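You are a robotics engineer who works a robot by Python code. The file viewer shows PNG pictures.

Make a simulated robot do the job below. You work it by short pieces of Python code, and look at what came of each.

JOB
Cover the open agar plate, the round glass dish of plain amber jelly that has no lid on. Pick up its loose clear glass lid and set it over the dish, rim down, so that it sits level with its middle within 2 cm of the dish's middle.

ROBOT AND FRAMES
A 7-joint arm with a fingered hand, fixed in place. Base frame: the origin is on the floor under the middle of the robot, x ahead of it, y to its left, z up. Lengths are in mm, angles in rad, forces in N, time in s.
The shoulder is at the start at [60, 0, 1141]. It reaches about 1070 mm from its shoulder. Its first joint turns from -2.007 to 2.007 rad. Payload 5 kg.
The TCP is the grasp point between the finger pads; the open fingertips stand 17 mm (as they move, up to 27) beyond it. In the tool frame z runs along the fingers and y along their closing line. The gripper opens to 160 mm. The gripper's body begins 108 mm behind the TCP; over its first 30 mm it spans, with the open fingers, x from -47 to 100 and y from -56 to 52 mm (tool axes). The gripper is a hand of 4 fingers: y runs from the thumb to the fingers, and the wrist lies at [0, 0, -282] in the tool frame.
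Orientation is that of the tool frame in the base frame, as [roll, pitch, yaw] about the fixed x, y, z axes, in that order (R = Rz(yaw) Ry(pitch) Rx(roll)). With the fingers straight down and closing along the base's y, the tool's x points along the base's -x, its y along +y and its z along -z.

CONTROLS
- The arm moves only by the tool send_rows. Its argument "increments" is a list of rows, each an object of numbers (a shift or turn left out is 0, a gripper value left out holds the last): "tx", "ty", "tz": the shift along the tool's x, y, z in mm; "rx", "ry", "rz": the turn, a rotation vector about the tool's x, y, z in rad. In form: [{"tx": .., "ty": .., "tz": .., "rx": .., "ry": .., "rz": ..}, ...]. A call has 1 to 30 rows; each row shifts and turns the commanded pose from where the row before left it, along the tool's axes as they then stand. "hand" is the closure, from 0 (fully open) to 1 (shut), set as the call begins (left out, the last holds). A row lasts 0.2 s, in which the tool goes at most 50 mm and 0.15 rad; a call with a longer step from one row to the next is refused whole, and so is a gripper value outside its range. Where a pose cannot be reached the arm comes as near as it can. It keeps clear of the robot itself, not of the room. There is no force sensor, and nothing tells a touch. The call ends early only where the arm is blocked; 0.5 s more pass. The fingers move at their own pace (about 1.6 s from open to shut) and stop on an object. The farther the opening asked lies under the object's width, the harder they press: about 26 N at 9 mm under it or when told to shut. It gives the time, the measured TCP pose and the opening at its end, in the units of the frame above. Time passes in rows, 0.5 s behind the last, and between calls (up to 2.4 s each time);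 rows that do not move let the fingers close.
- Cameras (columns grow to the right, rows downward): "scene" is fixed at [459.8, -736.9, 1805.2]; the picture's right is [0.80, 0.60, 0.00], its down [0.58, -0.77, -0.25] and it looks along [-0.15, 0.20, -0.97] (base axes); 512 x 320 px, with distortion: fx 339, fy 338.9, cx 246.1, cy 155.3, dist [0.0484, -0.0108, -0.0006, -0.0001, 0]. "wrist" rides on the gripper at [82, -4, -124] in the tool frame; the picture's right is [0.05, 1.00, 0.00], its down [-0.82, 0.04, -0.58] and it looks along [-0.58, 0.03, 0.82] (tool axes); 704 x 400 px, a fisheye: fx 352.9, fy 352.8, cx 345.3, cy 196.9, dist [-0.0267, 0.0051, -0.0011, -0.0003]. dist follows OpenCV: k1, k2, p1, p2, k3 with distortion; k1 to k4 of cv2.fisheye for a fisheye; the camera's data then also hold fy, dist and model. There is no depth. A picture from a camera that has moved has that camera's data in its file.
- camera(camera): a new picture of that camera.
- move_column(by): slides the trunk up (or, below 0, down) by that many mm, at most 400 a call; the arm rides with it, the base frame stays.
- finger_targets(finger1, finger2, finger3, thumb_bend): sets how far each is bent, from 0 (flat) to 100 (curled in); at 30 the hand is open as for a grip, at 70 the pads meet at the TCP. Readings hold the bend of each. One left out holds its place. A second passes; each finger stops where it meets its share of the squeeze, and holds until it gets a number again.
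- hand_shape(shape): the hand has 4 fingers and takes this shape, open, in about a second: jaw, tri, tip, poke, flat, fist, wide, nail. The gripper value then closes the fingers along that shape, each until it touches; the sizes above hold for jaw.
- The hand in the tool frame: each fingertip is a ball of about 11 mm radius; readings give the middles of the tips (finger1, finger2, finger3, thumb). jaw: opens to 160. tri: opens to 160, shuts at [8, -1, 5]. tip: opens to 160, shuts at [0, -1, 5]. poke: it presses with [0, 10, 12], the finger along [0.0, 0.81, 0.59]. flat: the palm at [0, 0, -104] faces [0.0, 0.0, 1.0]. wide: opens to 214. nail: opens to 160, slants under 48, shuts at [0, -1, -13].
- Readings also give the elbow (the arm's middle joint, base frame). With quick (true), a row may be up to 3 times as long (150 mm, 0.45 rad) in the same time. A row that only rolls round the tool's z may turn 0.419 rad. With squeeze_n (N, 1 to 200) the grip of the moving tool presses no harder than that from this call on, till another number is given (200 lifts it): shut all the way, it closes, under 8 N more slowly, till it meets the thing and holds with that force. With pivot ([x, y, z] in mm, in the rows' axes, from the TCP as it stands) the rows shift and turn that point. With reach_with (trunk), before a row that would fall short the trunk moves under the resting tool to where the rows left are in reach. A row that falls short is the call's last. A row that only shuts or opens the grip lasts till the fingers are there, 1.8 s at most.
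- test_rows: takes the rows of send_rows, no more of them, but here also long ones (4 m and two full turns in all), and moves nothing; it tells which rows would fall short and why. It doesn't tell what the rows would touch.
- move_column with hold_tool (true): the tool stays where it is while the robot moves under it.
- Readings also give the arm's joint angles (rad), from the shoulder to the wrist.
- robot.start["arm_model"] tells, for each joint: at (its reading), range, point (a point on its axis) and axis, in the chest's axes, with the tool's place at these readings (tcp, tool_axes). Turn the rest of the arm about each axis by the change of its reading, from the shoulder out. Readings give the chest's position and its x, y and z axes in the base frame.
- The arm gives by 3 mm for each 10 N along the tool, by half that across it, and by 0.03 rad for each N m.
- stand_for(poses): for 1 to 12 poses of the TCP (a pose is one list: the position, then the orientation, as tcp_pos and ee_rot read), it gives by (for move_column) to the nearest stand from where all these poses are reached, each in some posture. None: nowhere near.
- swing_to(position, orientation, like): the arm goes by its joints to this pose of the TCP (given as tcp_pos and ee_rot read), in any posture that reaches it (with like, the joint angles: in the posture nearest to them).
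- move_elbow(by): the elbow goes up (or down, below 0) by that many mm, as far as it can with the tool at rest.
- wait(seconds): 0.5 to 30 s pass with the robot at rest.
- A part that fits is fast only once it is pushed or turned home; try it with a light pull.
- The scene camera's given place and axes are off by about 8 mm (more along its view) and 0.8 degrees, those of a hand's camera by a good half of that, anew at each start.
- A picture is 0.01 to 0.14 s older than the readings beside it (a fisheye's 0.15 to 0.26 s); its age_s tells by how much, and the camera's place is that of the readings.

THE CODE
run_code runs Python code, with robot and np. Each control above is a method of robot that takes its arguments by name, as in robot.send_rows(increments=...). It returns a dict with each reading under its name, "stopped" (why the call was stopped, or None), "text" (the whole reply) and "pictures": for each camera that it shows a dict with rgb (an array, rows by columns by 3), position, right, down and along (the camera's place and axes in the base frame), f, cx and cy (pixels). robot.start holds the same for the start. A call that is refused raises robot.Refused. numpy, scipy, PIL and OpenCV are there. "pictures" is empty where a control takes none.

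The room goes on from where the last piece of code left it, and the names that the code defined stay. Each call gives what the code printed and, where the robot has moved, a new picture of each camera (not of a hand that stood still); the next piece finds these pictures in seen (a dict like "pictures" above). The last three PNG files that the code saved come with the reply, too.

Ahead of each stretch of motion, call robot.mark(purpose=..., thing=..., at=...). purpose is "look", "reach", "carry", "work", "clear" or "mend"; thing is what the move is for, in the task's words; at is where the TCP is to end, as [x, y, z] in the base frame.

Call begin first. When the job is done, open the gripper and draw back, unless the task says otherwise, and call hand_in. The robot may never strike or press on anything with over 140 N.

Request:
begin()

```text
The code runs in /workdir/runs/start0.
clock: 0.0
tcp_pos: [66.1, -459.5, 1110.5]
ee_rot: [3.141, -0.001, -3.141]
gripper_width: 160.2
shape: jaw
bend: [30.0, 30.0, 30.0, 30.0]
fingertips: [[30.2, 89.8, 7.4], [0.1, 89.8, 7.3], [-30.0, 90.0, 7.5], [0.3, -92.5, 4.0]]
joint angles: [0.562, 0.246, -1.131, 1.881, -0.147, 1.375, 2.543]
elbow: [136.5, -88.6, 1512.4]
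trunk travel left (down, up): [-750.0, 240.0]
chest position: [-0.2, -0.7, 1141.6]
chest axes: [[1.0, 0.0002, 0.0], [-0.0002, 1.0, 0.0001], [0.0, -0.0001, 1.0]]
at 0 s; pictures: scene, wrist
```

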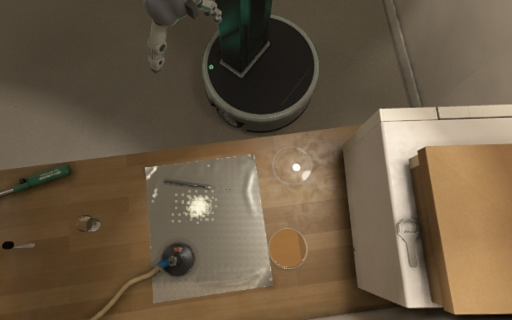

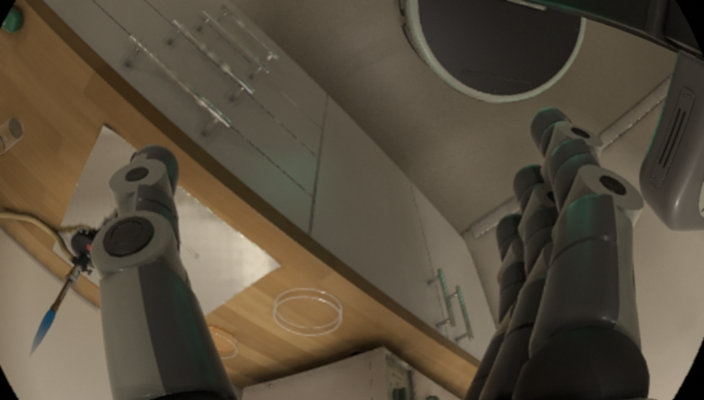

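```python
import numpy as np, cv2
from PIL import Image
s=robot.start
for k,v in s.items():
    if k!='pictures': print(k, v)
for n,p in s['pictures'].items():
    print(n,{k:v for k,v in p.items() if k!='rgb'})
sc=s['pictures']['scene']['rgb']; wr=s['pictures']['wrist']['rgb']
Image.fromarray(sc).resize((1536,960),Image.BICUBIC).save('a.png')
Image.fromarray(sc[130:290,240:360]).resize((960,1280),Image.BICUBIC).save('b.png')
Image.fromarray(wr[260:400,180:400]).resize((1320,840),Image.BICUBIC).save('c.png')
```

```text
stopped None
text clock: 0.0
tcp_pos: [66.1, -459.5, 1110.5]
ee_rot: [3.141, -0.001, -3.141]
gripper_width: 160.2
shape: jaw
bend: [30.0, 30.0, 30.0, 30.0]
fingertips: [[30.2, 89.8, 7.4], [0.1, 89.8, 7.3], [-30.0, 90.0, 7.5], [0.3, -92.5, 4.0]]
joint angles: [0.562, 0.246, -1.131, 1.881, -0.147, 1.375, 2.543]
elbow: [136.5, -88.6, 1512.4]
trunk travel left (down, up): [-750.0, 240.0]
chest position: [-0.2, -0.7, 1141.6]
chest axes: [[1.0, 0.0002, 0.0], [-0.0002, 1.0, 0.0001], [0.0, -0.0001, 1.0]]
clock 0.0
tcp_pos [66.1, -459.5, 1110.5]
ee_rot [3.141, -0.001, -3.141]
gripper_width 160.2
shape jaw
bend [30.0, 30.0, 30.0, 30.0]
fingertips [[30.2, 89.8, 7.4], [0.1, 89.8, 7.3], [-30.0, 90.0, 7.5], [0.3, -92.5, 4.0]]
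joint angles [0.562, 0.246, -1.131, 1.881, -0.147, 1.375, 2.543]
elbow [136.5, -88.6, 1512.4]
trunk travel left (down, up) [-750.0, 240.0]
chest position [-0.2, -0.7, 1141.6]
chest axes [[1.0, 0.0002, 0.0], [-0.0002, 1.0, 0.0001], [0.0, -0.0001, 1.0]]
arm_model {'at': [0.56252, 0.24696, -1.13185, 1.88234, -0.14626, 1.37514, 2.54207], 'range': [[-1.95477, 1.95477], [-0.31416, 2.70526], [-2.56563, 2.56563], [0.03491, 2.56563], [-2.86234, 2.86234], [-2.86234, 2.86234], [-3.00197, 3.00197]], 'point': [[60.0, 0.1, -99.9], [60.0, 0.1, 0.1], [84.0, -15.0, 112.6], [134.7, -89.3, 371.1], [116.8, -219.1, 356.5], [65.7, -459.2, 250.7], [65.7, -459.2, 180.7]], 'axis': [[0.0, -0.0001, -1.0], [0.5333, 0.8459, -0.0001], [0.2067, -0.1303, 0.9697], [0.9692, -0.1087, -0.2212], [-0.1911, -0.8981, -0.396], [0.715, -0.4885, -0.5], [0.0002, 0.0, -1.0]], 'slides': [False, False, False, False, False, False, False], 'tcp': [65.8, -459.2, -31.1], 'tool_axes': [[-1.0, 0.0, -0.0002], [0.0, 1.0, 0.0], [0.0002, 0.0, -1.0]]}
scene {'position': array([ 459.8, -736.9, 1805.2]), 'right': array([0.7965, 0.6046, 0.    ]), 'down': array([ 0.5847, -0.7704, -0.2543]), 'along': array([-0.1537,  0.2025, -0.9671]), 'f': 339.0, 'cx': 246.1, 'cy': 155.3, 'fy': 338.9, 'dist': array([ 0.0484, -0.0108, -0.0006, -0.0001,  0.    ]), 'model': 'radial', 'age_s': 0.023}
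wrist {'position': array([ -16.6, -463.5, 1234.4]), 'right': array([-5.120e-02,  9.987e-01,  6.000e-04]), 'down': array([0.8157, 0.0414, 0.577 ]), 'along': array([ 0.5762,  0.0302, -0.8167]), 'f': 352.9, 'cx': 345.3, 'cy': 196.9, 'fy': 352.8, 'dist': array([-0.0267,  0.0051, -0.0011, -0.0003]), 'model': 'fisheye', 'age_s': 0.198}
at 0 s; pictures: a.png, b.png, c.png
```

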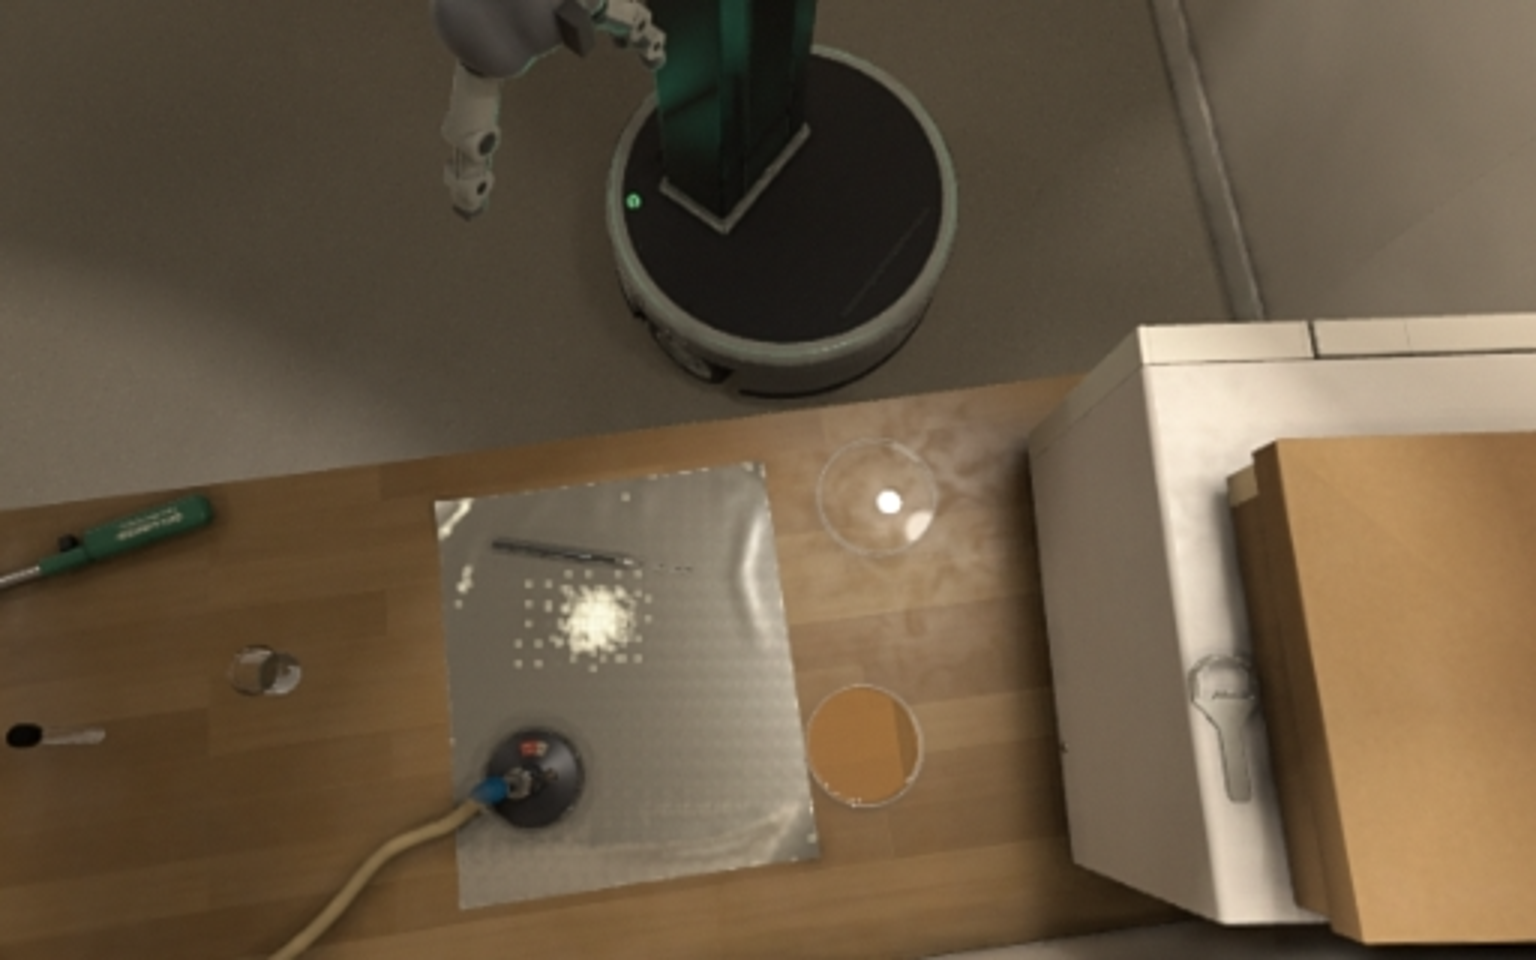

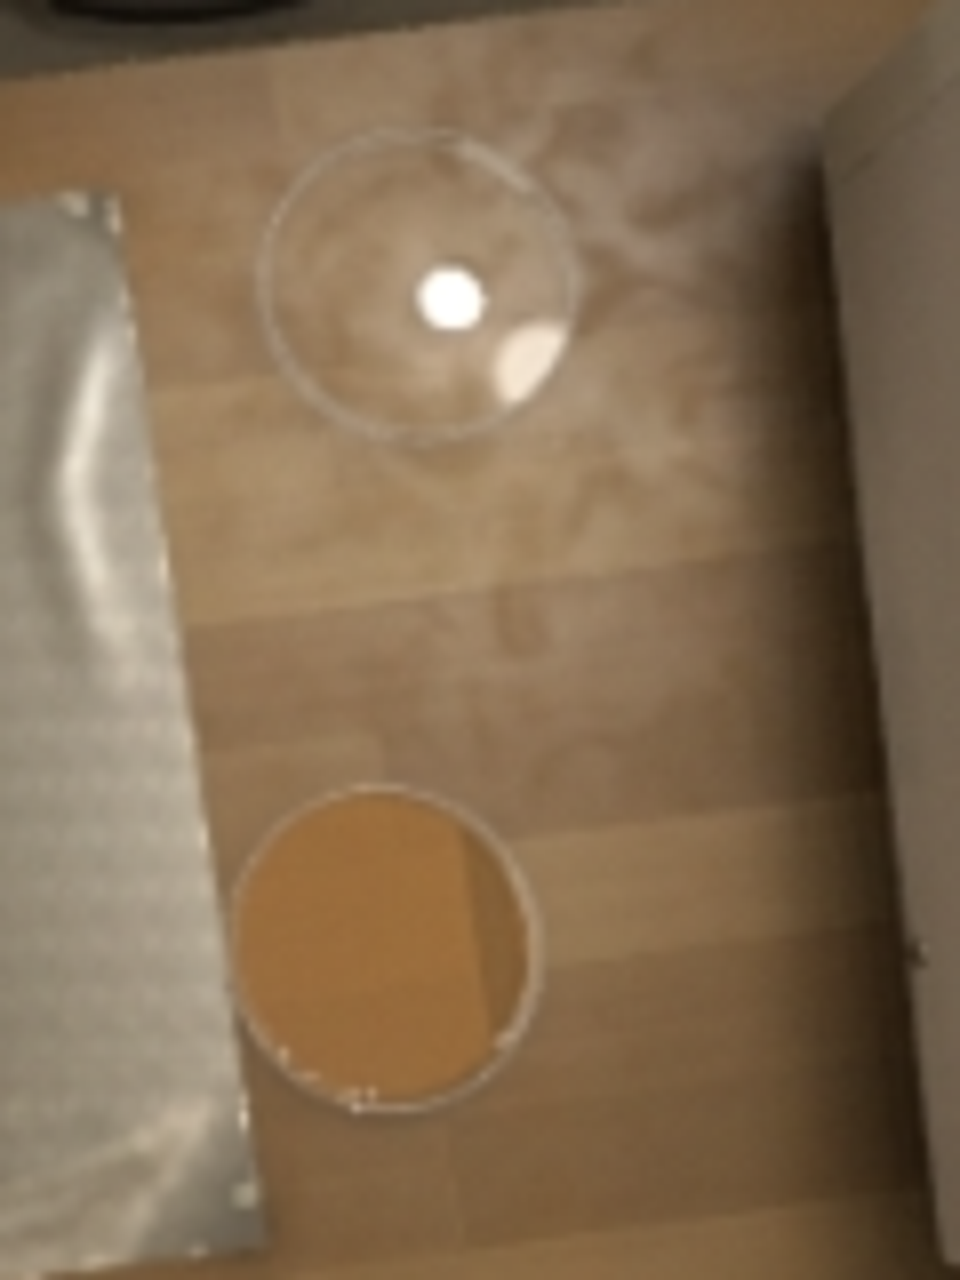

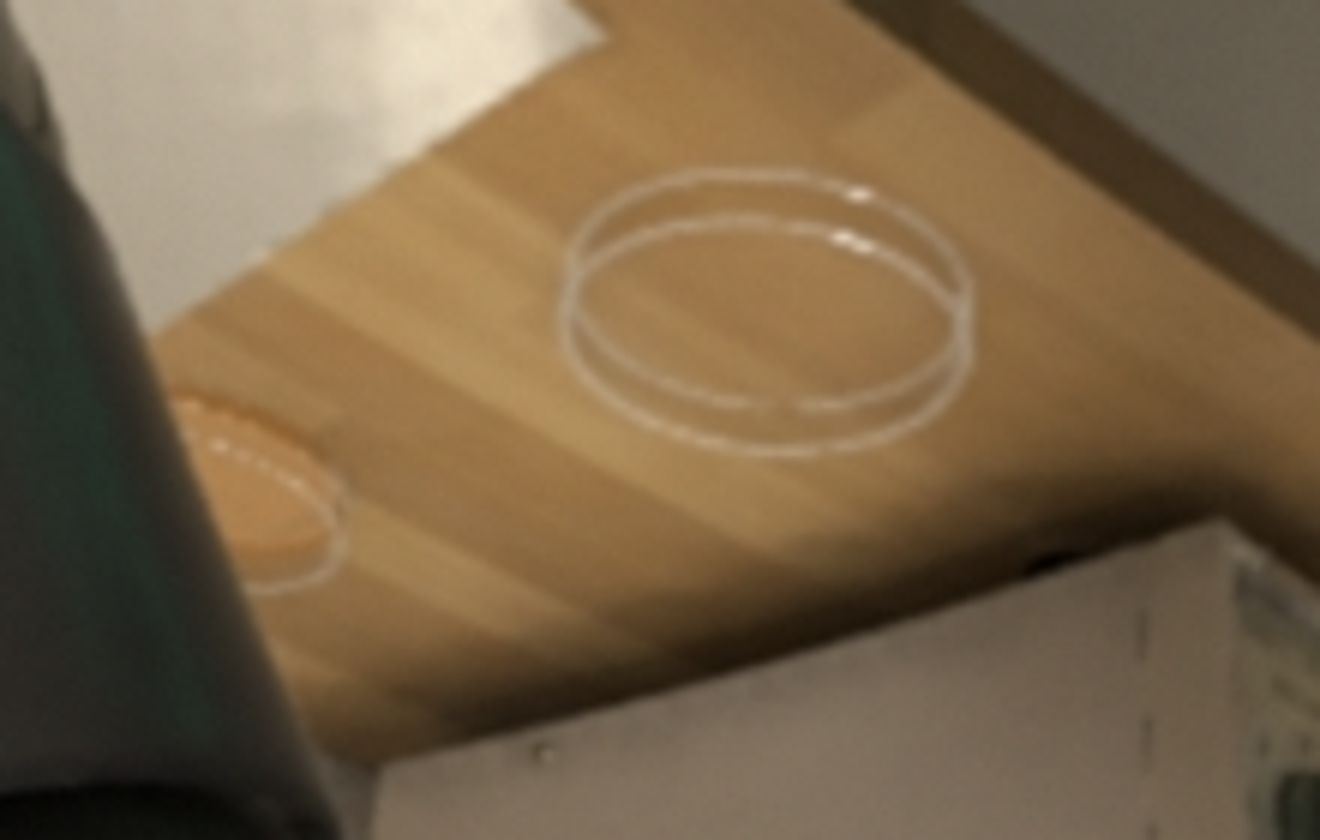

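```python
from scipy.spatial.transform import Rotation as Rot
from scipy.optimize import least_squares
def Kof(p): return np.array([[p['f'],0,p['cx']],[0,p.get('fy',p['f']),p['cy']],[0,0,1.]])
def Rof(p): return np.array([p['right'],p['down'],p['along']]).T
def ray(p,uv):
    uv=np.array(uv,float).reshape(-1,1,2)
    if p['model']=='fisheye': n=cv2.fisheye.undistortPoints(uv,Kof(p),np.array(p['dist'],float).reshape(4,1))
    else: n=cv2.undistortPoints(uv,Kof(p),np.array(p['dist'],float))
    n=n.reshape(-1,2); d=np.c_[n,np.ones(len(n))]@Rof(p).T
    return d/np.linalg.norm(d,axis=1)[:,None]
def proj(p,X):
    X=np.array(X,float).reshape(-1,3); c=(X-p['position'])@Rof(p)
    if p['model']=='fisheye':
        r=np.hypot(c[:,0],c[:,1]); th=np.arctan2(r,c[:,2]); k=p['dist']
        td=th*(1+k[0]*th**2+k[1]*th**4+k[2]*th**6+k[3]*th**8)
        return np.c_[p['cx']+p['f']*td*c[:,0]/r, p['cy']+p['fy']*td*c[:,1]/r]
    return cv2.projectPoints(c,np.zeros(3),np.zeros(3),Kof(p),np.array(p['dist'],float))[0].reshape(-1,2)
def onz(p,uv,z):
    d=ray(p,uv); return p['position']+d*((z-p['position'][2])/d[:,2])[:,None]
def tri(obs):
    A=np.zeros((3,3));b=np.zeros(3)
    for p,uv in obs:
        d=ray(p,uv)[0];M=np.eye(3)-np.outer(d,d);A+=M;b+=M@p['position']
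    X=np.linalg.solve(A,b)
    return X,[np.linalg.norm(np.cross(X-p['position'],ray(p,uv)[0])) for p,uv in obs]
S0=s['pictures']['scene'];W0=s['pictures']['wrist']
def up(x,y,k,ox=0,oy=0): return ((x+.5)/k-.5+ox,(y+.5)/k-.5+oy)
print('lid',tri([(S0,up(420,285,8,240,130)),(W0,up(767,313,6,180,260))]))
print('foil1',tri([(S0,up(120,193,8,240,130)),(W0,up(608,38,6,180,260))]))
print('foil2',tri([(S0,up(435,501,3)),(W0,(104,124))]))
print('oven',tri([(S0,up(825,135,8,240,130)),(W0,up(1222,520,6,180,260))]))
Image.fromarray(wr).resize((1760,1000),Image.BICUBIC).save('a.png')
```

```text
lid (array([ 433.07613092, -497.66856492,  910.2310701 ]), [np.float64(1.321644181023106), np.float64(1.3216441810231205)])
foil1 (array([ 332.71586002, -532.04752503,  908.08777248]), [np.float64(0.6738467859228393), np.float64(0.6738467859228484)])
foil2 (array([ 120.32205801, -739.5842534 ,  912.19560702]), [np.float64(0.642038998548684), np.float64(0.6420389985486665)])
oven (array([ 512.51070165, -372.67220674,  922.26551075]), [np.float64(1.7717502850273186), np.float64(1.771750285027172)])
at 0 s; pictures: a.png
```

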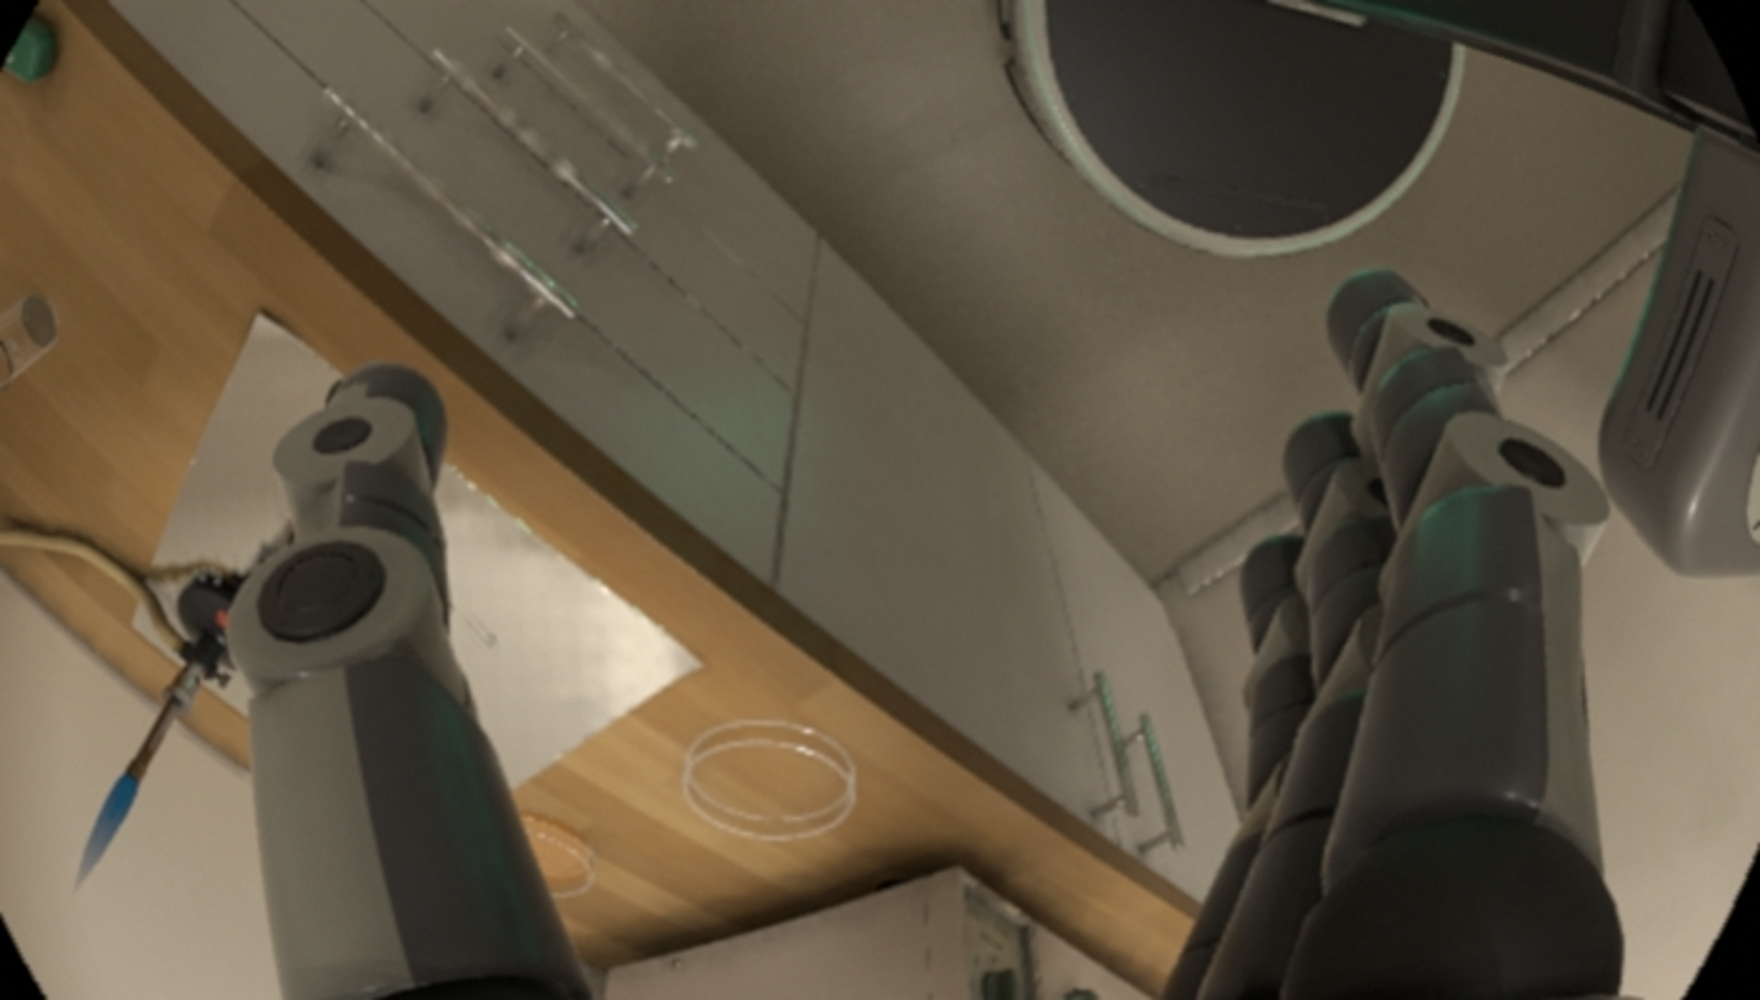

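```python
def fitc(P):
    P=np.array(P)[:,:2]
    A=np.c_[2*P,np.ones(len(P))];x=np.linalg.lstsq(A,(P**2).sum(1),rcond=None)[0]
    r=np.sqrt(x[2]+x[0]**2+x[1]**2);return x[:2].round(1),round(r,1),(np.linalg.norm(P-x[:2],axis=1)-r).round(1)
lidS=[up(x,y,8,240,130) for x,y in [(263,280),(290,190),(350,142),(410,131),(500,160),(560,220),(577,290),(550,370),(480,428),(420,440),(340,420),(290,365)]]
dishS=[up(x,y,8,240,130) for x,y in [(232,950),(260,855),(320,803),(385,787),(470,815),(522,880),(540,960),(510,1045),(450,1098),(390,1110),(310,1085),(255,1025)]]
lidWb=[up(x,y,6,180,260) for x,y in [(570,275),(600,220),(680,181),(760,174),(860,193),(940,245),(965,290),(930,360),(850,398),(770,405),(680,392),(610,352)]]
lidWt=[up(x,y,6,180,260) for x,y in [(567,320),(600,260),(680,224),(750,218),(850,240),(930,285),(966,345),(930,405),(850,445),(780,453),(690,440),(610,395)]]
for z in (900,910,920):
    print(z,'lidS',fitc(onz(S0,lidS,z))[:2],'dishS',fitc(onz(S0,dishS,z))[:2],'Wb',fitc(onz(W0,lidWb,z))[:2],'Wt',fitc(onz(W0,lidWt,z))[:2])
for n,uv in dict(ovenA=(1030,445),ovenB=(1075,862),burner=(535,778),edge1=(0,510),edge2=(1085,373),f1=(765,463),f2=(818,858),f3=(460,908),f4=(435,501)).items():
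    print(n,onz(S0,up(*uv,3),905).round())
# oven top corner height
A=onz(S0,up(1030,445,3),915)[0]
for z in range(1100,1400,30): print(z,proj(S0,[A[0],A[1],z])*3+1)
print('flame tip',tri([(S0,up(478,795,3)),(W0,up(76,890,2.5))]))
print('burner top',tri([(S0,up(507,786,3)),(W0,up(130,778,2.5))]))
```

```text
900 lidS (array([ 432.1, -493.4]), np.float64(53.9)) dishS (array([ 549.8, -678.2]), np.float64(49.3)) Wb (array([ 440. , -500.4]), np.float64(52.4)) Wt (array([ 461.8, -501.6]), np.float64(55.0))
910 lidS (array([ 432.4, -496.1]), np.float64(53.3)) dishS (array([ 548.8, -678.9]), np.float64(48.7)) Wb (array([ 426.4, -499.3]), np.float64(50.8)) Wt (array([ 447.5, -500.5]), np.float64(53.4))
920 lidS (array([ 432.7, -498.8]), np.float64(52.7)) dishS (array([ 547.8, -679.5]), np.float64(48.2)) Wb (array([ 412.7, -498.2]), np.float64(49.3)) Wt (array([ 433.2, -499.3]), np.float64(51.7))
ovenA [[ 517. -371.  905.]]
ovenB [[ 740. -649.  905.]]
burner [[ 344. -868.  905.]]
edge1 [[-181. -976.  905.]]
edge2 [[ 519. -281.  905.]]
f1 [[ 333. -531.  905.]]
f2 [[ 571. -775.  905.]]
f3 [[ 360. -981.  905.]]
f4 [[ 117. -740.  905.]]
1100 [[1100.54775714  375.25578765]]
1130 [[1115.37693074  360.60723827]]
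1160 [[1131.48981041  344.6995449 ]]
1190 [[1149.06213747  327.36121229]]
1220 [[1168.30341926  308.38787253]]
1250 [[1189.46543702  287.53399239]]
1280 [[1212.85343803  264.50194963]]
1310 [[1238.84103474  238.92746502]]
1340 [[1267.89028704  210.35991803]]
1370 [[1300.57912307  178.23538087]]
flame tip (array([ 347.53781784, -868.11565849, 1121.18371046]), [np.float64(2.3517680984244635), np.float64(2.351768098424402)])
burner top (array([ 346.01393926, -867.54293482, 1039.43799706]), [np.float64(3.532162840106643), np.float64(3.5321628401065803)])
at 0 s; pictures: none, as the robot has not moved
```

```python
def Rt(r): return Rot.from_euler('xyz',r['ee_rot']).as_matrix()
def Rgrasp(head,tilt):
    h=np.array([np.cos(np.radians(head)),np.sin(np.radians(head)),0]);t=np.radians(tilt)
    z=np.sin(t)*h+np.array([0,0,-np.cos(t)]);x=np.cos(t)*h+np.array([0,0,np.sin(t)])
    return np.array([x,np.cross(z,x),z]).T
def rows_from(p0,R0,poses):
    rows=[]
    for p,R in poses:
        d=R0.T@(np.array(p)-p0);rv=Rot.from_matrix(R0.T@R).as_rotvec()
        rows.append(dict(tx=float(d[0]),ty=float(d[1]),tz=float(d[2]),rx=float(rv[0]),ry=float(rv[1]),rz=float(rv[2])))
        p0=np.array(p,float);R0=R
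    return rows
p0=np.array(s['tcp_pos']);R0=Rt(s)
for tilt in (0,12,15,18,22):
    R=Rgrasp(-53,tilt);o=-15*R[:,2]
    poses=[(np.array([433,-499,1000])+o,R),(np.array([433,-499,918])+o,R),(np.array([433,-499,965])+o,R),(np.array([548,-679,965])+o,R),(np.array([548,-679,922])+o,R)]
    r=robot.test_rows(increments=rows_from(p0,R0,poses))
    print(tilt,r['text'])
def ball_outline(p,C,r,n=60):
    d=C-p['position'];L=np.linalg.norm(d);d=d/L
    a=np.cross(d,[0.3,0.2,1]);a/=np.linalg.norm(a);b=np.cross(d,a);t=np.linspace(0,2*np.pi,n);al=np.arcsin(r/L)
    return proj(p,p['position']+100*(np.cos(al)*d+np.sin(al)*(np.outer(np.cos(t),a)+np.outer(np.sin(t),b))))
def crop(p,box,k,curves=(),gamma=1.0):
    x0,y0,x1,y1=box
    im=(255*(p['rgb'][y0:y1,x0:x1]/255.)**gamma).astype(np.uint8)
    im=cv2.resize(im,None,fx=k,fy=k,interpolation=cv2.INTER_CUBIC)
    cols=[(255,0,0),(0,255,0),(0,120,255),(255,255,0),(255,0,255),(0,255,255)]
    for i,c in enumerate(curves):
        for u,v in c:
            cv2.circle(im,(int(round((u-x0+.5)*k-.5)),int(round((v-y0+.5)*k-.5))),1,cols[i%6],-1)
    return im
tips=[p0+R0@np.array(t) for t in s['fingertips']]
cur=[ball_outline(W0,t,11) for t in tips]
Image.fromarray(crop(W0,(100,130,200,230),8,cur,0.7)).save('a.png')
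Image.fromarray(crop(W0,(480,95,620,260),7,cur,0.7)).save('b.png')
Image.fromarray(crop(S0,(130,0,240,90),10,[ball_outline(S0,t,11) for t in tips],0.7)).save('c.png')
```

```text
0 would fall short: row 4, 5 (row 4: the arm is stretched; short by 61.0 mm and 0.0 rad; no clear posture reaches the last pose from here; it does with the tool turned by [-0.419, -0.314, 0.0] rad about the base axes; with reach_with the robot looks for a place from which the rows are in reach)
fingertips at the last pose, as now bent (base frame): [[494.0, -757.0, 930.0], [476.0, -733.0, 930.0], [458.0, -709.0, 930.0], [621.0, -624.0, 933.0]]
12 every row is in reach
fingertips at the last pose, as now bent (base frame): [[493.0, -756.0, 936.0], [475.0, -732.0, 930.0], [457.0, -709.0, 924.0], [620.0, -622.0, 933.0]]
15 every row is in reach
fingertips at the last pose, as now bent (base frame): [[492.0, -755.0, 938.0], [475.0, -732.0, 930.0], [457.0, -709.0, 922.0], [620.0, -622.0, 933.0]]
18 every row is in reach
fingertips at the last pose, as now bent (base frame): [[491.0, -754.0, 939.0], [474.0, -731.0, 930.0], [457.0, -709.0, 920.0], [619.0, -621.0, 933.0]]
22 every row is in reach
fingertips at the last pose, as now bent (base frame): [[491.0, -753.0, 941.0], [474.0, -731.0, 929.0], [457.0, -709.0, 918.0], [619.0, -621.0, 932.0]]
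at 0 s; pictures: scene, wrist, a.png, b.png, c.png
```

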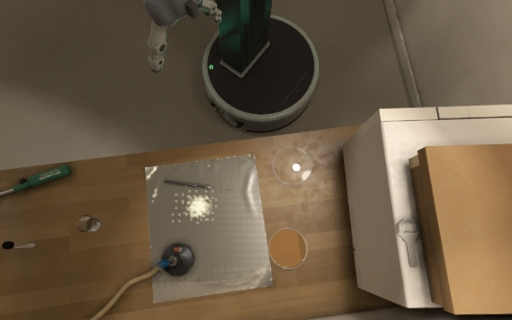

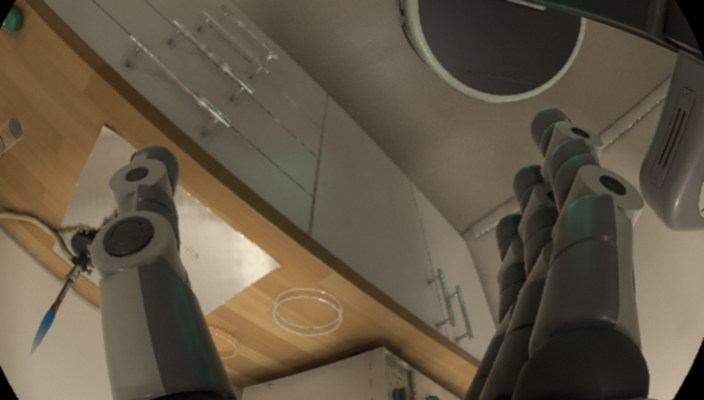

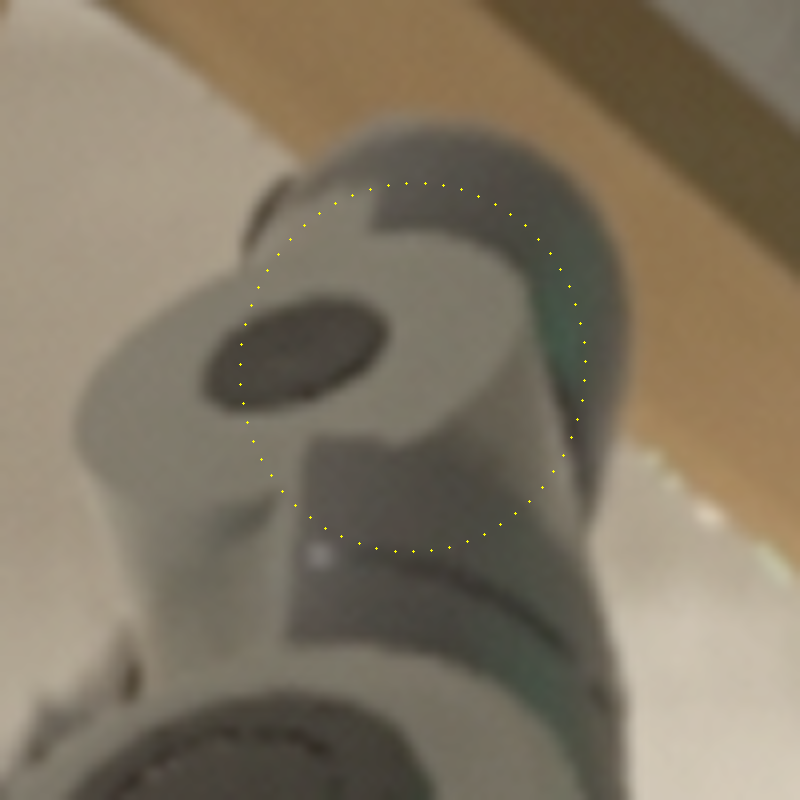

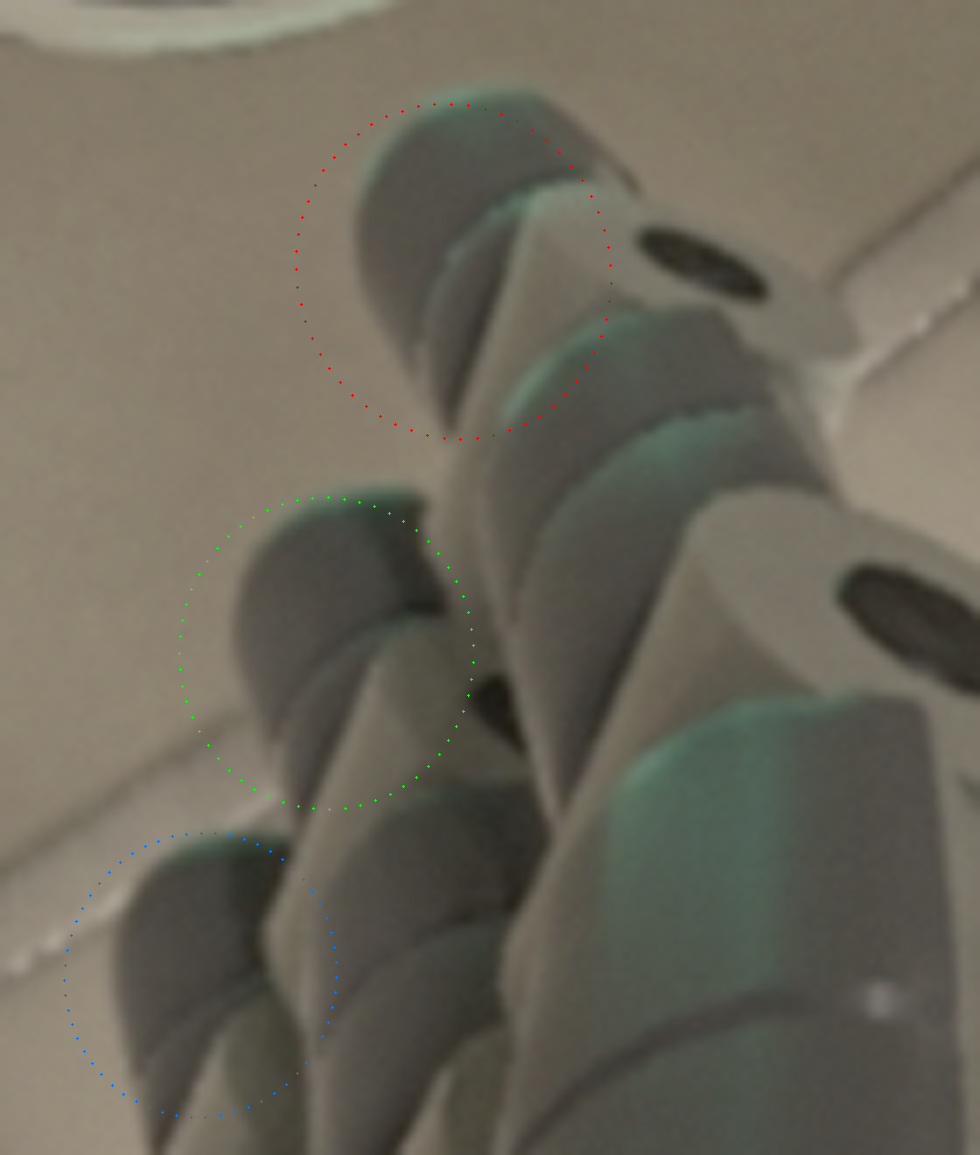

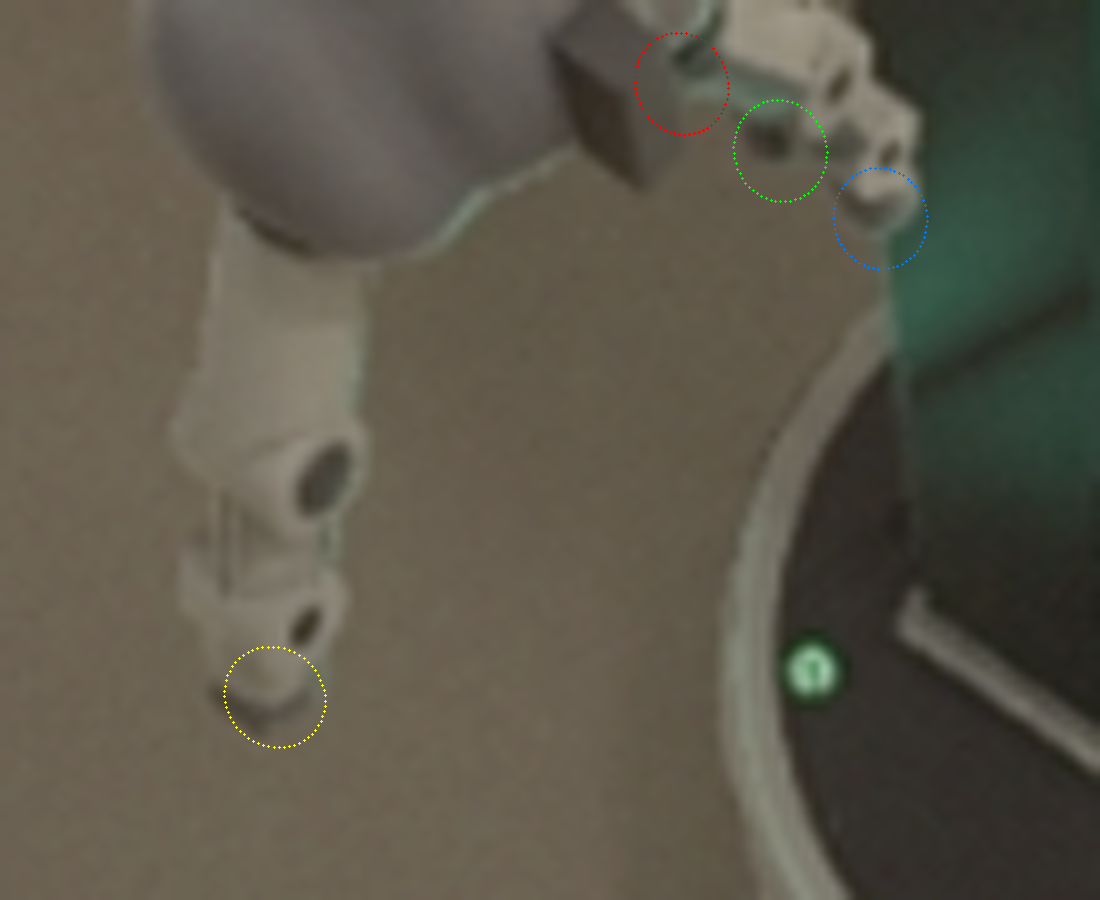

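```python
from scipy.spatial.transform import Slerp
camT=R0.T@(W0['position']-p0); camR=R0.T@Rof(W0)
print(camT,camR)
def fakecam(p,R):
    q=dict(W0);q['position']=p+R@camT;M=R@camR;q['right'],q['down'],q['along']=M[:,0],M[:,1],M[:,2];return q
RG=Rgrasp(-53,18)
LID=np.array([433,-499.5,920.]);DISH=np.array([548,-679,921.])
hov=LID+np.array([0,0,75])-15*RG[:,2]
sl=Slerp([0,1],Rot.from_matrix([R0,RG]))
def path(f):
    p=p0+(hov-p0)*np.array([f,f,f**2]);return p,sl([f]).as_matrix()[0]
for f in np.linspace(0,1,11):
    p,R=path(f);q=fakecam(p,R)
    ft=[p+R@np.array(t) for t in ([30,135,-15],[-30,135,-15],[0,-106,10],[100,0,-124])]
    print(round(f,1),p.round(),q['position'].round(),proj(q,[LID,DISH]).round().tolist(),[int((t[:2]-[517,-371])@[-.78,-.626]) for t in ft])
```

```text
[  82.82621472   -3.87760543 -123.81955553] [[ 5.06086826e-02 -8.15146985e-01 -5.77034209e-01]
 [ 9.98730319e-01  4.12590024e-02  2.93748241e-02]
 [ 4.25094809e-05 -5.77791085e-01  8.16140926e-01]]
0.0 [  66. -460. 1110.] [ -17. -464. 1234.] [[307.0, 317.0], [213.0, 344.0]] [346, 299, 473, 485]
0.1 [ 103. -463. 1109.] [  24. -481. 1235.] [[263.0, 297.0], [158.0, 309.0]] [347, 294, 427, 466]
0.2 [ 139. -467. 1106.] [  68. -496. 1234.] [[228.0, 270.0], [113.0, 263.0]] [351, 293, 380, 444]
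0.3 [ 175. -470. 1101.] [ 114. -510. 1231.] [[202.0, 237.0], [79.0, 207.0]] [355, 295, 330, 418]
0.4 [ 212. -474. 1094.] [ 162. -521. 1227.] [[188.0, 200.0], [61.0, 143.0]] [358, 299, 281, 387]
0.5 [ 248. -478. 1085.] [ 212. -529. 1220.] [[187.0, 163.0], [60.0, 73.0]] [358, 304, 233, 354]
0.6 [ 285. -481. 1074.] [ 262. -535. 1211.] [[199.0, 131.0], [82.0, 3.0]] [354, 307, 186, 316]
0.7 [ 321. -485. 1061.] [ 313. -537. 1200.] [[225.0, 108.0], [126.0, -61.0]] [345, 307, 143, 276]
0.8 [ 357. -489. 1046.] [ 363. -536. 1187.] [[262.0, 99.0], [194.0, -111.0]] [330, 303, 104, 234]
0.9 [ 394. -492. 1029.] [ 411. -532. 1171.] [[303.0, 111.0], [281.0, -137.0]] [309, 294, 69, 191]
1.0 [ 430. -496. 1009.] [ 458. -526. 1153.] [[343.0, 144.0], [380.0, -130.0]] [281, 279, 39, 147]
at 0 s; pictures: none, as the robot has not moved
```

```python
views={'W0':(W0,s)}
robot.mark(purpose='reach',thing='clear glass lid',at=[438,-506,935])
r=robot.hand_shape(shape='tip');print(r['text'])
def ease(n):
    t=np.arange(1,n+1)/n
    return 0.35*t+0.65*(0.5-0.5*np.cos(np.pi*t))
cmd_p,cmd_R=p0.copy(),R0.copy()
def go(poses,**kw):
    global cmd_p,cmd_R
    r=robot.send_rows(increments=rows_from(cmd_p,cmd_R,poses),**kw)
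    cmd_p,cmd_R=np.array(poses[-1][0],float),poses[-1][1]
    print(r['text']);print('cmd',cmd_p.round(1),'err',(np.array(r['tcp_pos'])-cmd_p).round(1),Rot.from_matrix(Rt(r)@cmd_R.T).as_rotvec().round(4))
    return r
poses=[path(0.75*f) for f in ease(17)]
print(max(np.linalg.norm([x['rx'],x['ry'],x['rz']]) for x in rows_from(cmd_p,cmd_R,poses)))
r1=go(poses,hand=0.17)
```

```text
clock: 0.9
tcp_pos: [65.9, -459.5, 1110.5]
ee_rot: [3.141, -0.001, -3.141]
gripper_width: 160.2
shape: tip
bend: [3.0, 30.0, 3.0, 25.0]
fingertips: [[30.0, 122.0, -11.9], [0.1, 89.8, 7.3], [-30.0, 121.9, -12.4], [0.7, -92.9, 4.4]]
joint angles: [0.562, 0.248, -1.131, 1.881, -0.147, 1.375, 2.541]
elbow: [136.5, -88.6, 1512.4]
trunk travel left (down, up): [-750.0, 240.0]
chest position: [-0.2, -0.7, 1141.6]
chest axes: [[1.0, -0.0001, 0.0], [0.0001, 1.0, 0.0001], [0.0, -0.0001, 1.0]]
0.13463579173921536
clock: 4.8
tcp_pos: [338.7, -485.5, 1053.1]
ee_rot: [-3.067, -0.251, -1.495]
gripper_width: 131.9
shape: tip
bend: [2.0, 37.0, 2.0, 37.0]
fingertips: [[30.9, 125.2, -14.9], [-0.3, 76.3, 6.1], [-29.8, 125.3, -14.7], [-0.5, -79.2, 4.5]]
joint angles: [0.45, 0.314, -0.675, 1.888, 0.007, 0.881, 1.597]
elbow: [181.6, -86.8, 1502.1]
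joints allow a turn about the tool's z of: [3.142, -4.887]
trunk travel left (down, up): [-750.0, 240.0]
chest position: [-0.2, -0.7, 1141.6]
chest axes: [[1.0, 0.0, 0.0], [0.0, 1.0, 0.0001], [0.0, -0.0001, 1.0]]
cmd [ 339.2 -486.7 1053.6] err [-0.5  1.2 -0.5] [-0.0018 -0.0018 -0.0003]
at 5 s; pictures: scene, wrist
```

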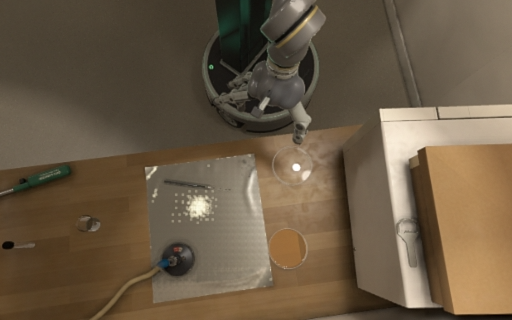

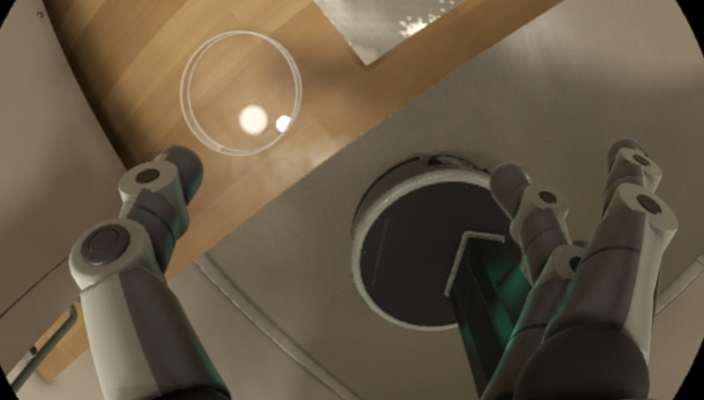

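```python
W1=seen['wrist'];S1=seen['scene'];views['W1']=(W1,r1)
def circ(c,r,z,n=90):
    t=np.linspace(0,2*np.pi,n,endpoint=False);return np.c_[c[0]+r*np.cos(t),c[1]+r*np.sin(t),np.full(n,z)]
Image.fromarray(crop(W1,(170,20,315,165),8)).save('a.png')
Image.fromarray(crop(W1,(170,20,315,165),8,[proj(W1,circ((433,-499.5),51.7,905)),proj(W1,circ((433,-499.5),51.7,920))])).save('b.png')
Image.fromarray(crop(W1,(0,0,704,400),2,[ball_outline(W1,np.array(r1['tcp_pos'])+Rt(r1)@np.array(t),rr) for t,rr in zip(r1['fingertips'],(11,11,11,13))],0.8)).save('c.png')
```

```text
at 5 s; pictures: a.png, b.png, c.png
```

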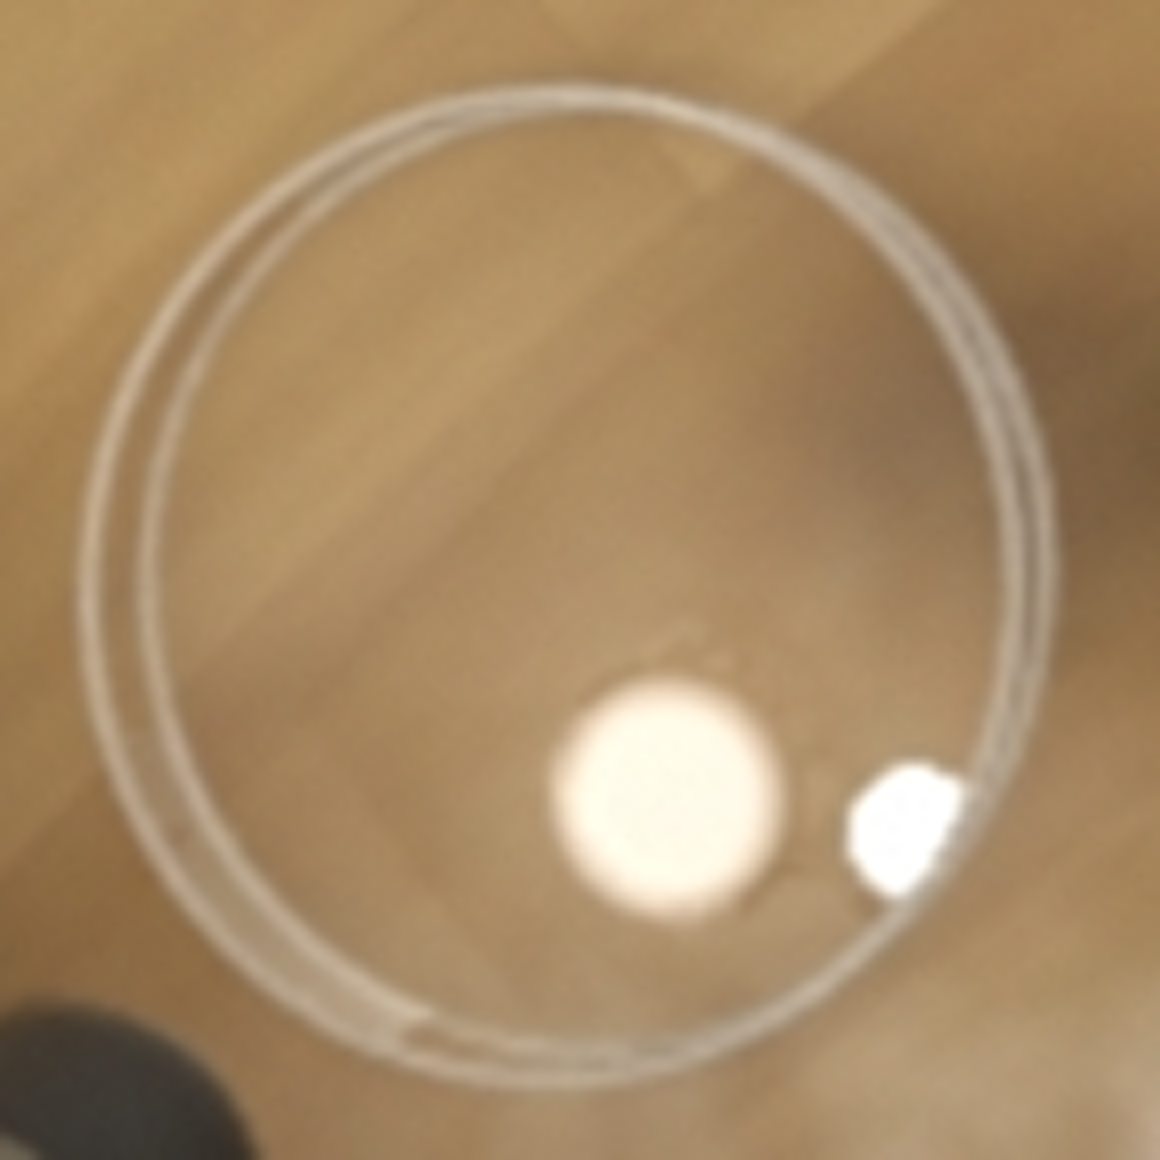

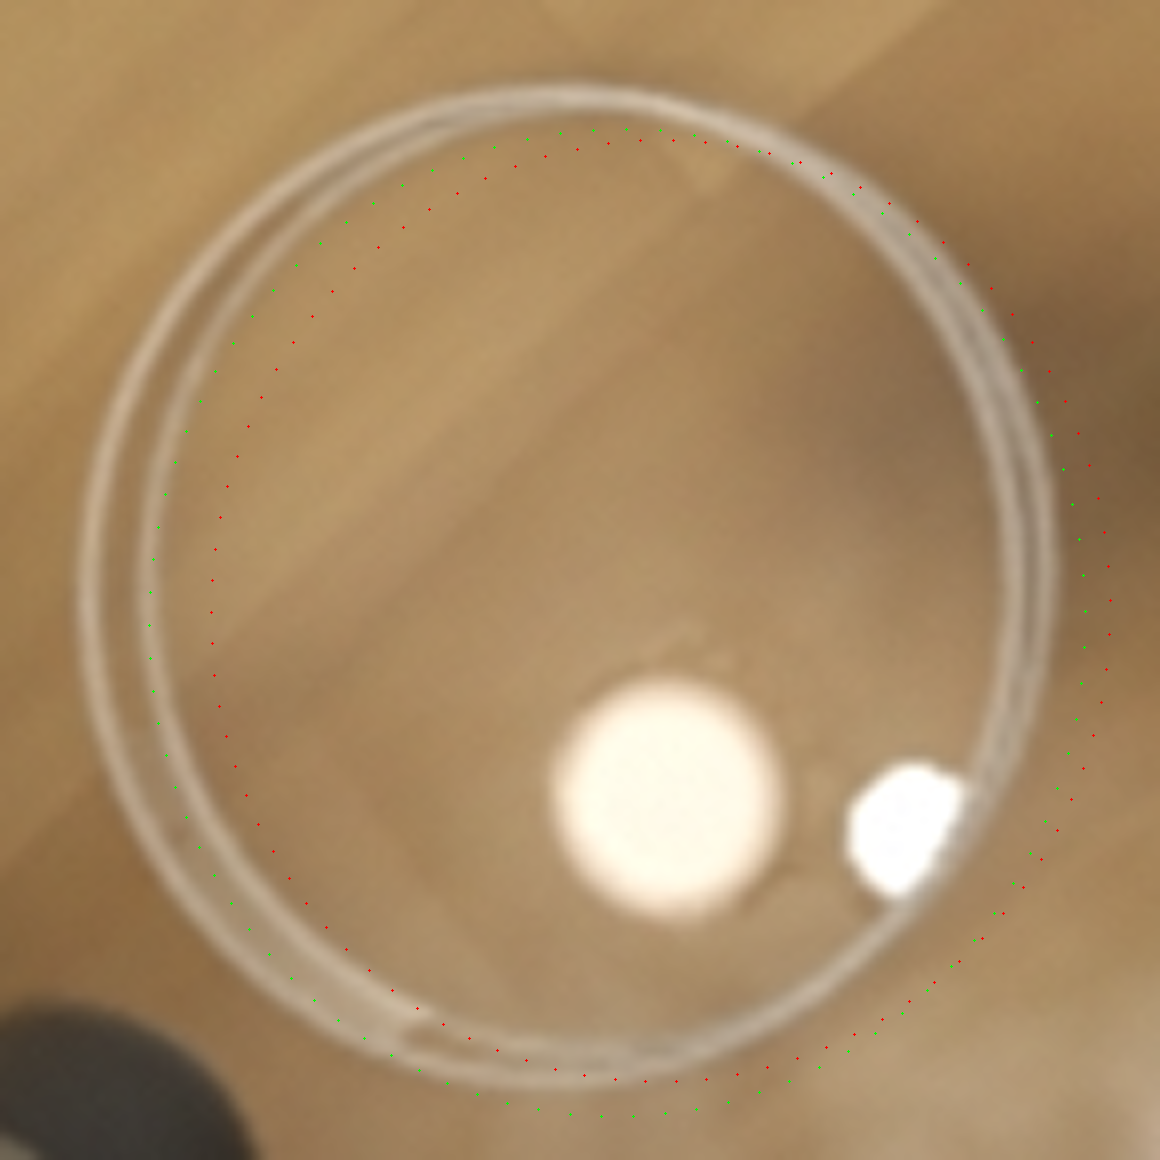

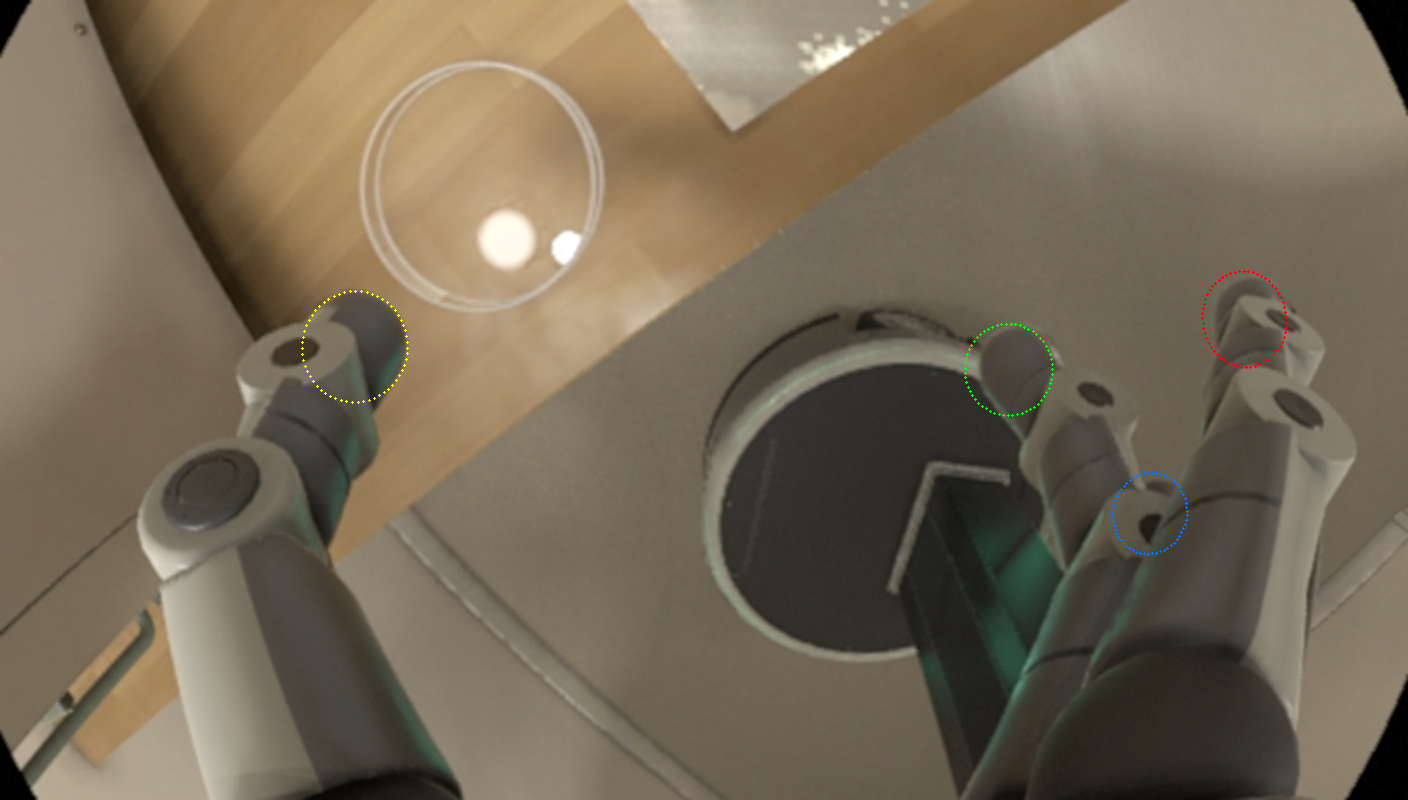

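```python
from scipy.ndimage import map_coordinates, gaussian_filter
def enh(p,box,k,fn):
    x0,y0,x1,y1=box;a=fn(p['rgb'][y0:y1,x0:x1].astype(float))
    lo,hi=np.percentile(a,[2,88]);a=np.clip((a-lo)/(hi-lo),0,1)*255
    return cv2.resize(a.astype(np.uint8),None,fx=k,fy=k,interpolation=cv2.INTER_CUBIC)
br=lambda a:gaussian_filter(a[...,2],.6)/gaussian_filter(a[...,0],.6)
lum=lambda a:a.mean(2)
W0b=dict(W0)
Image.fromarray(np.vstack([enh(W0,(262,278,352,345),10,br),enh(W0,(262,278,352,345),10,lum)])).save('a.png')
Image.fromarray(np.hstack([enh(W1,(170,20,315,165),6,br),enh(W1,(170,20,315,165),6,lum)])).save('b.png')
Image.fromarray(crop(W1,(255,95,310,150),18)).save('c.png')
```

```text
at 5 s; pictures: a.png, b.png, c.png
```

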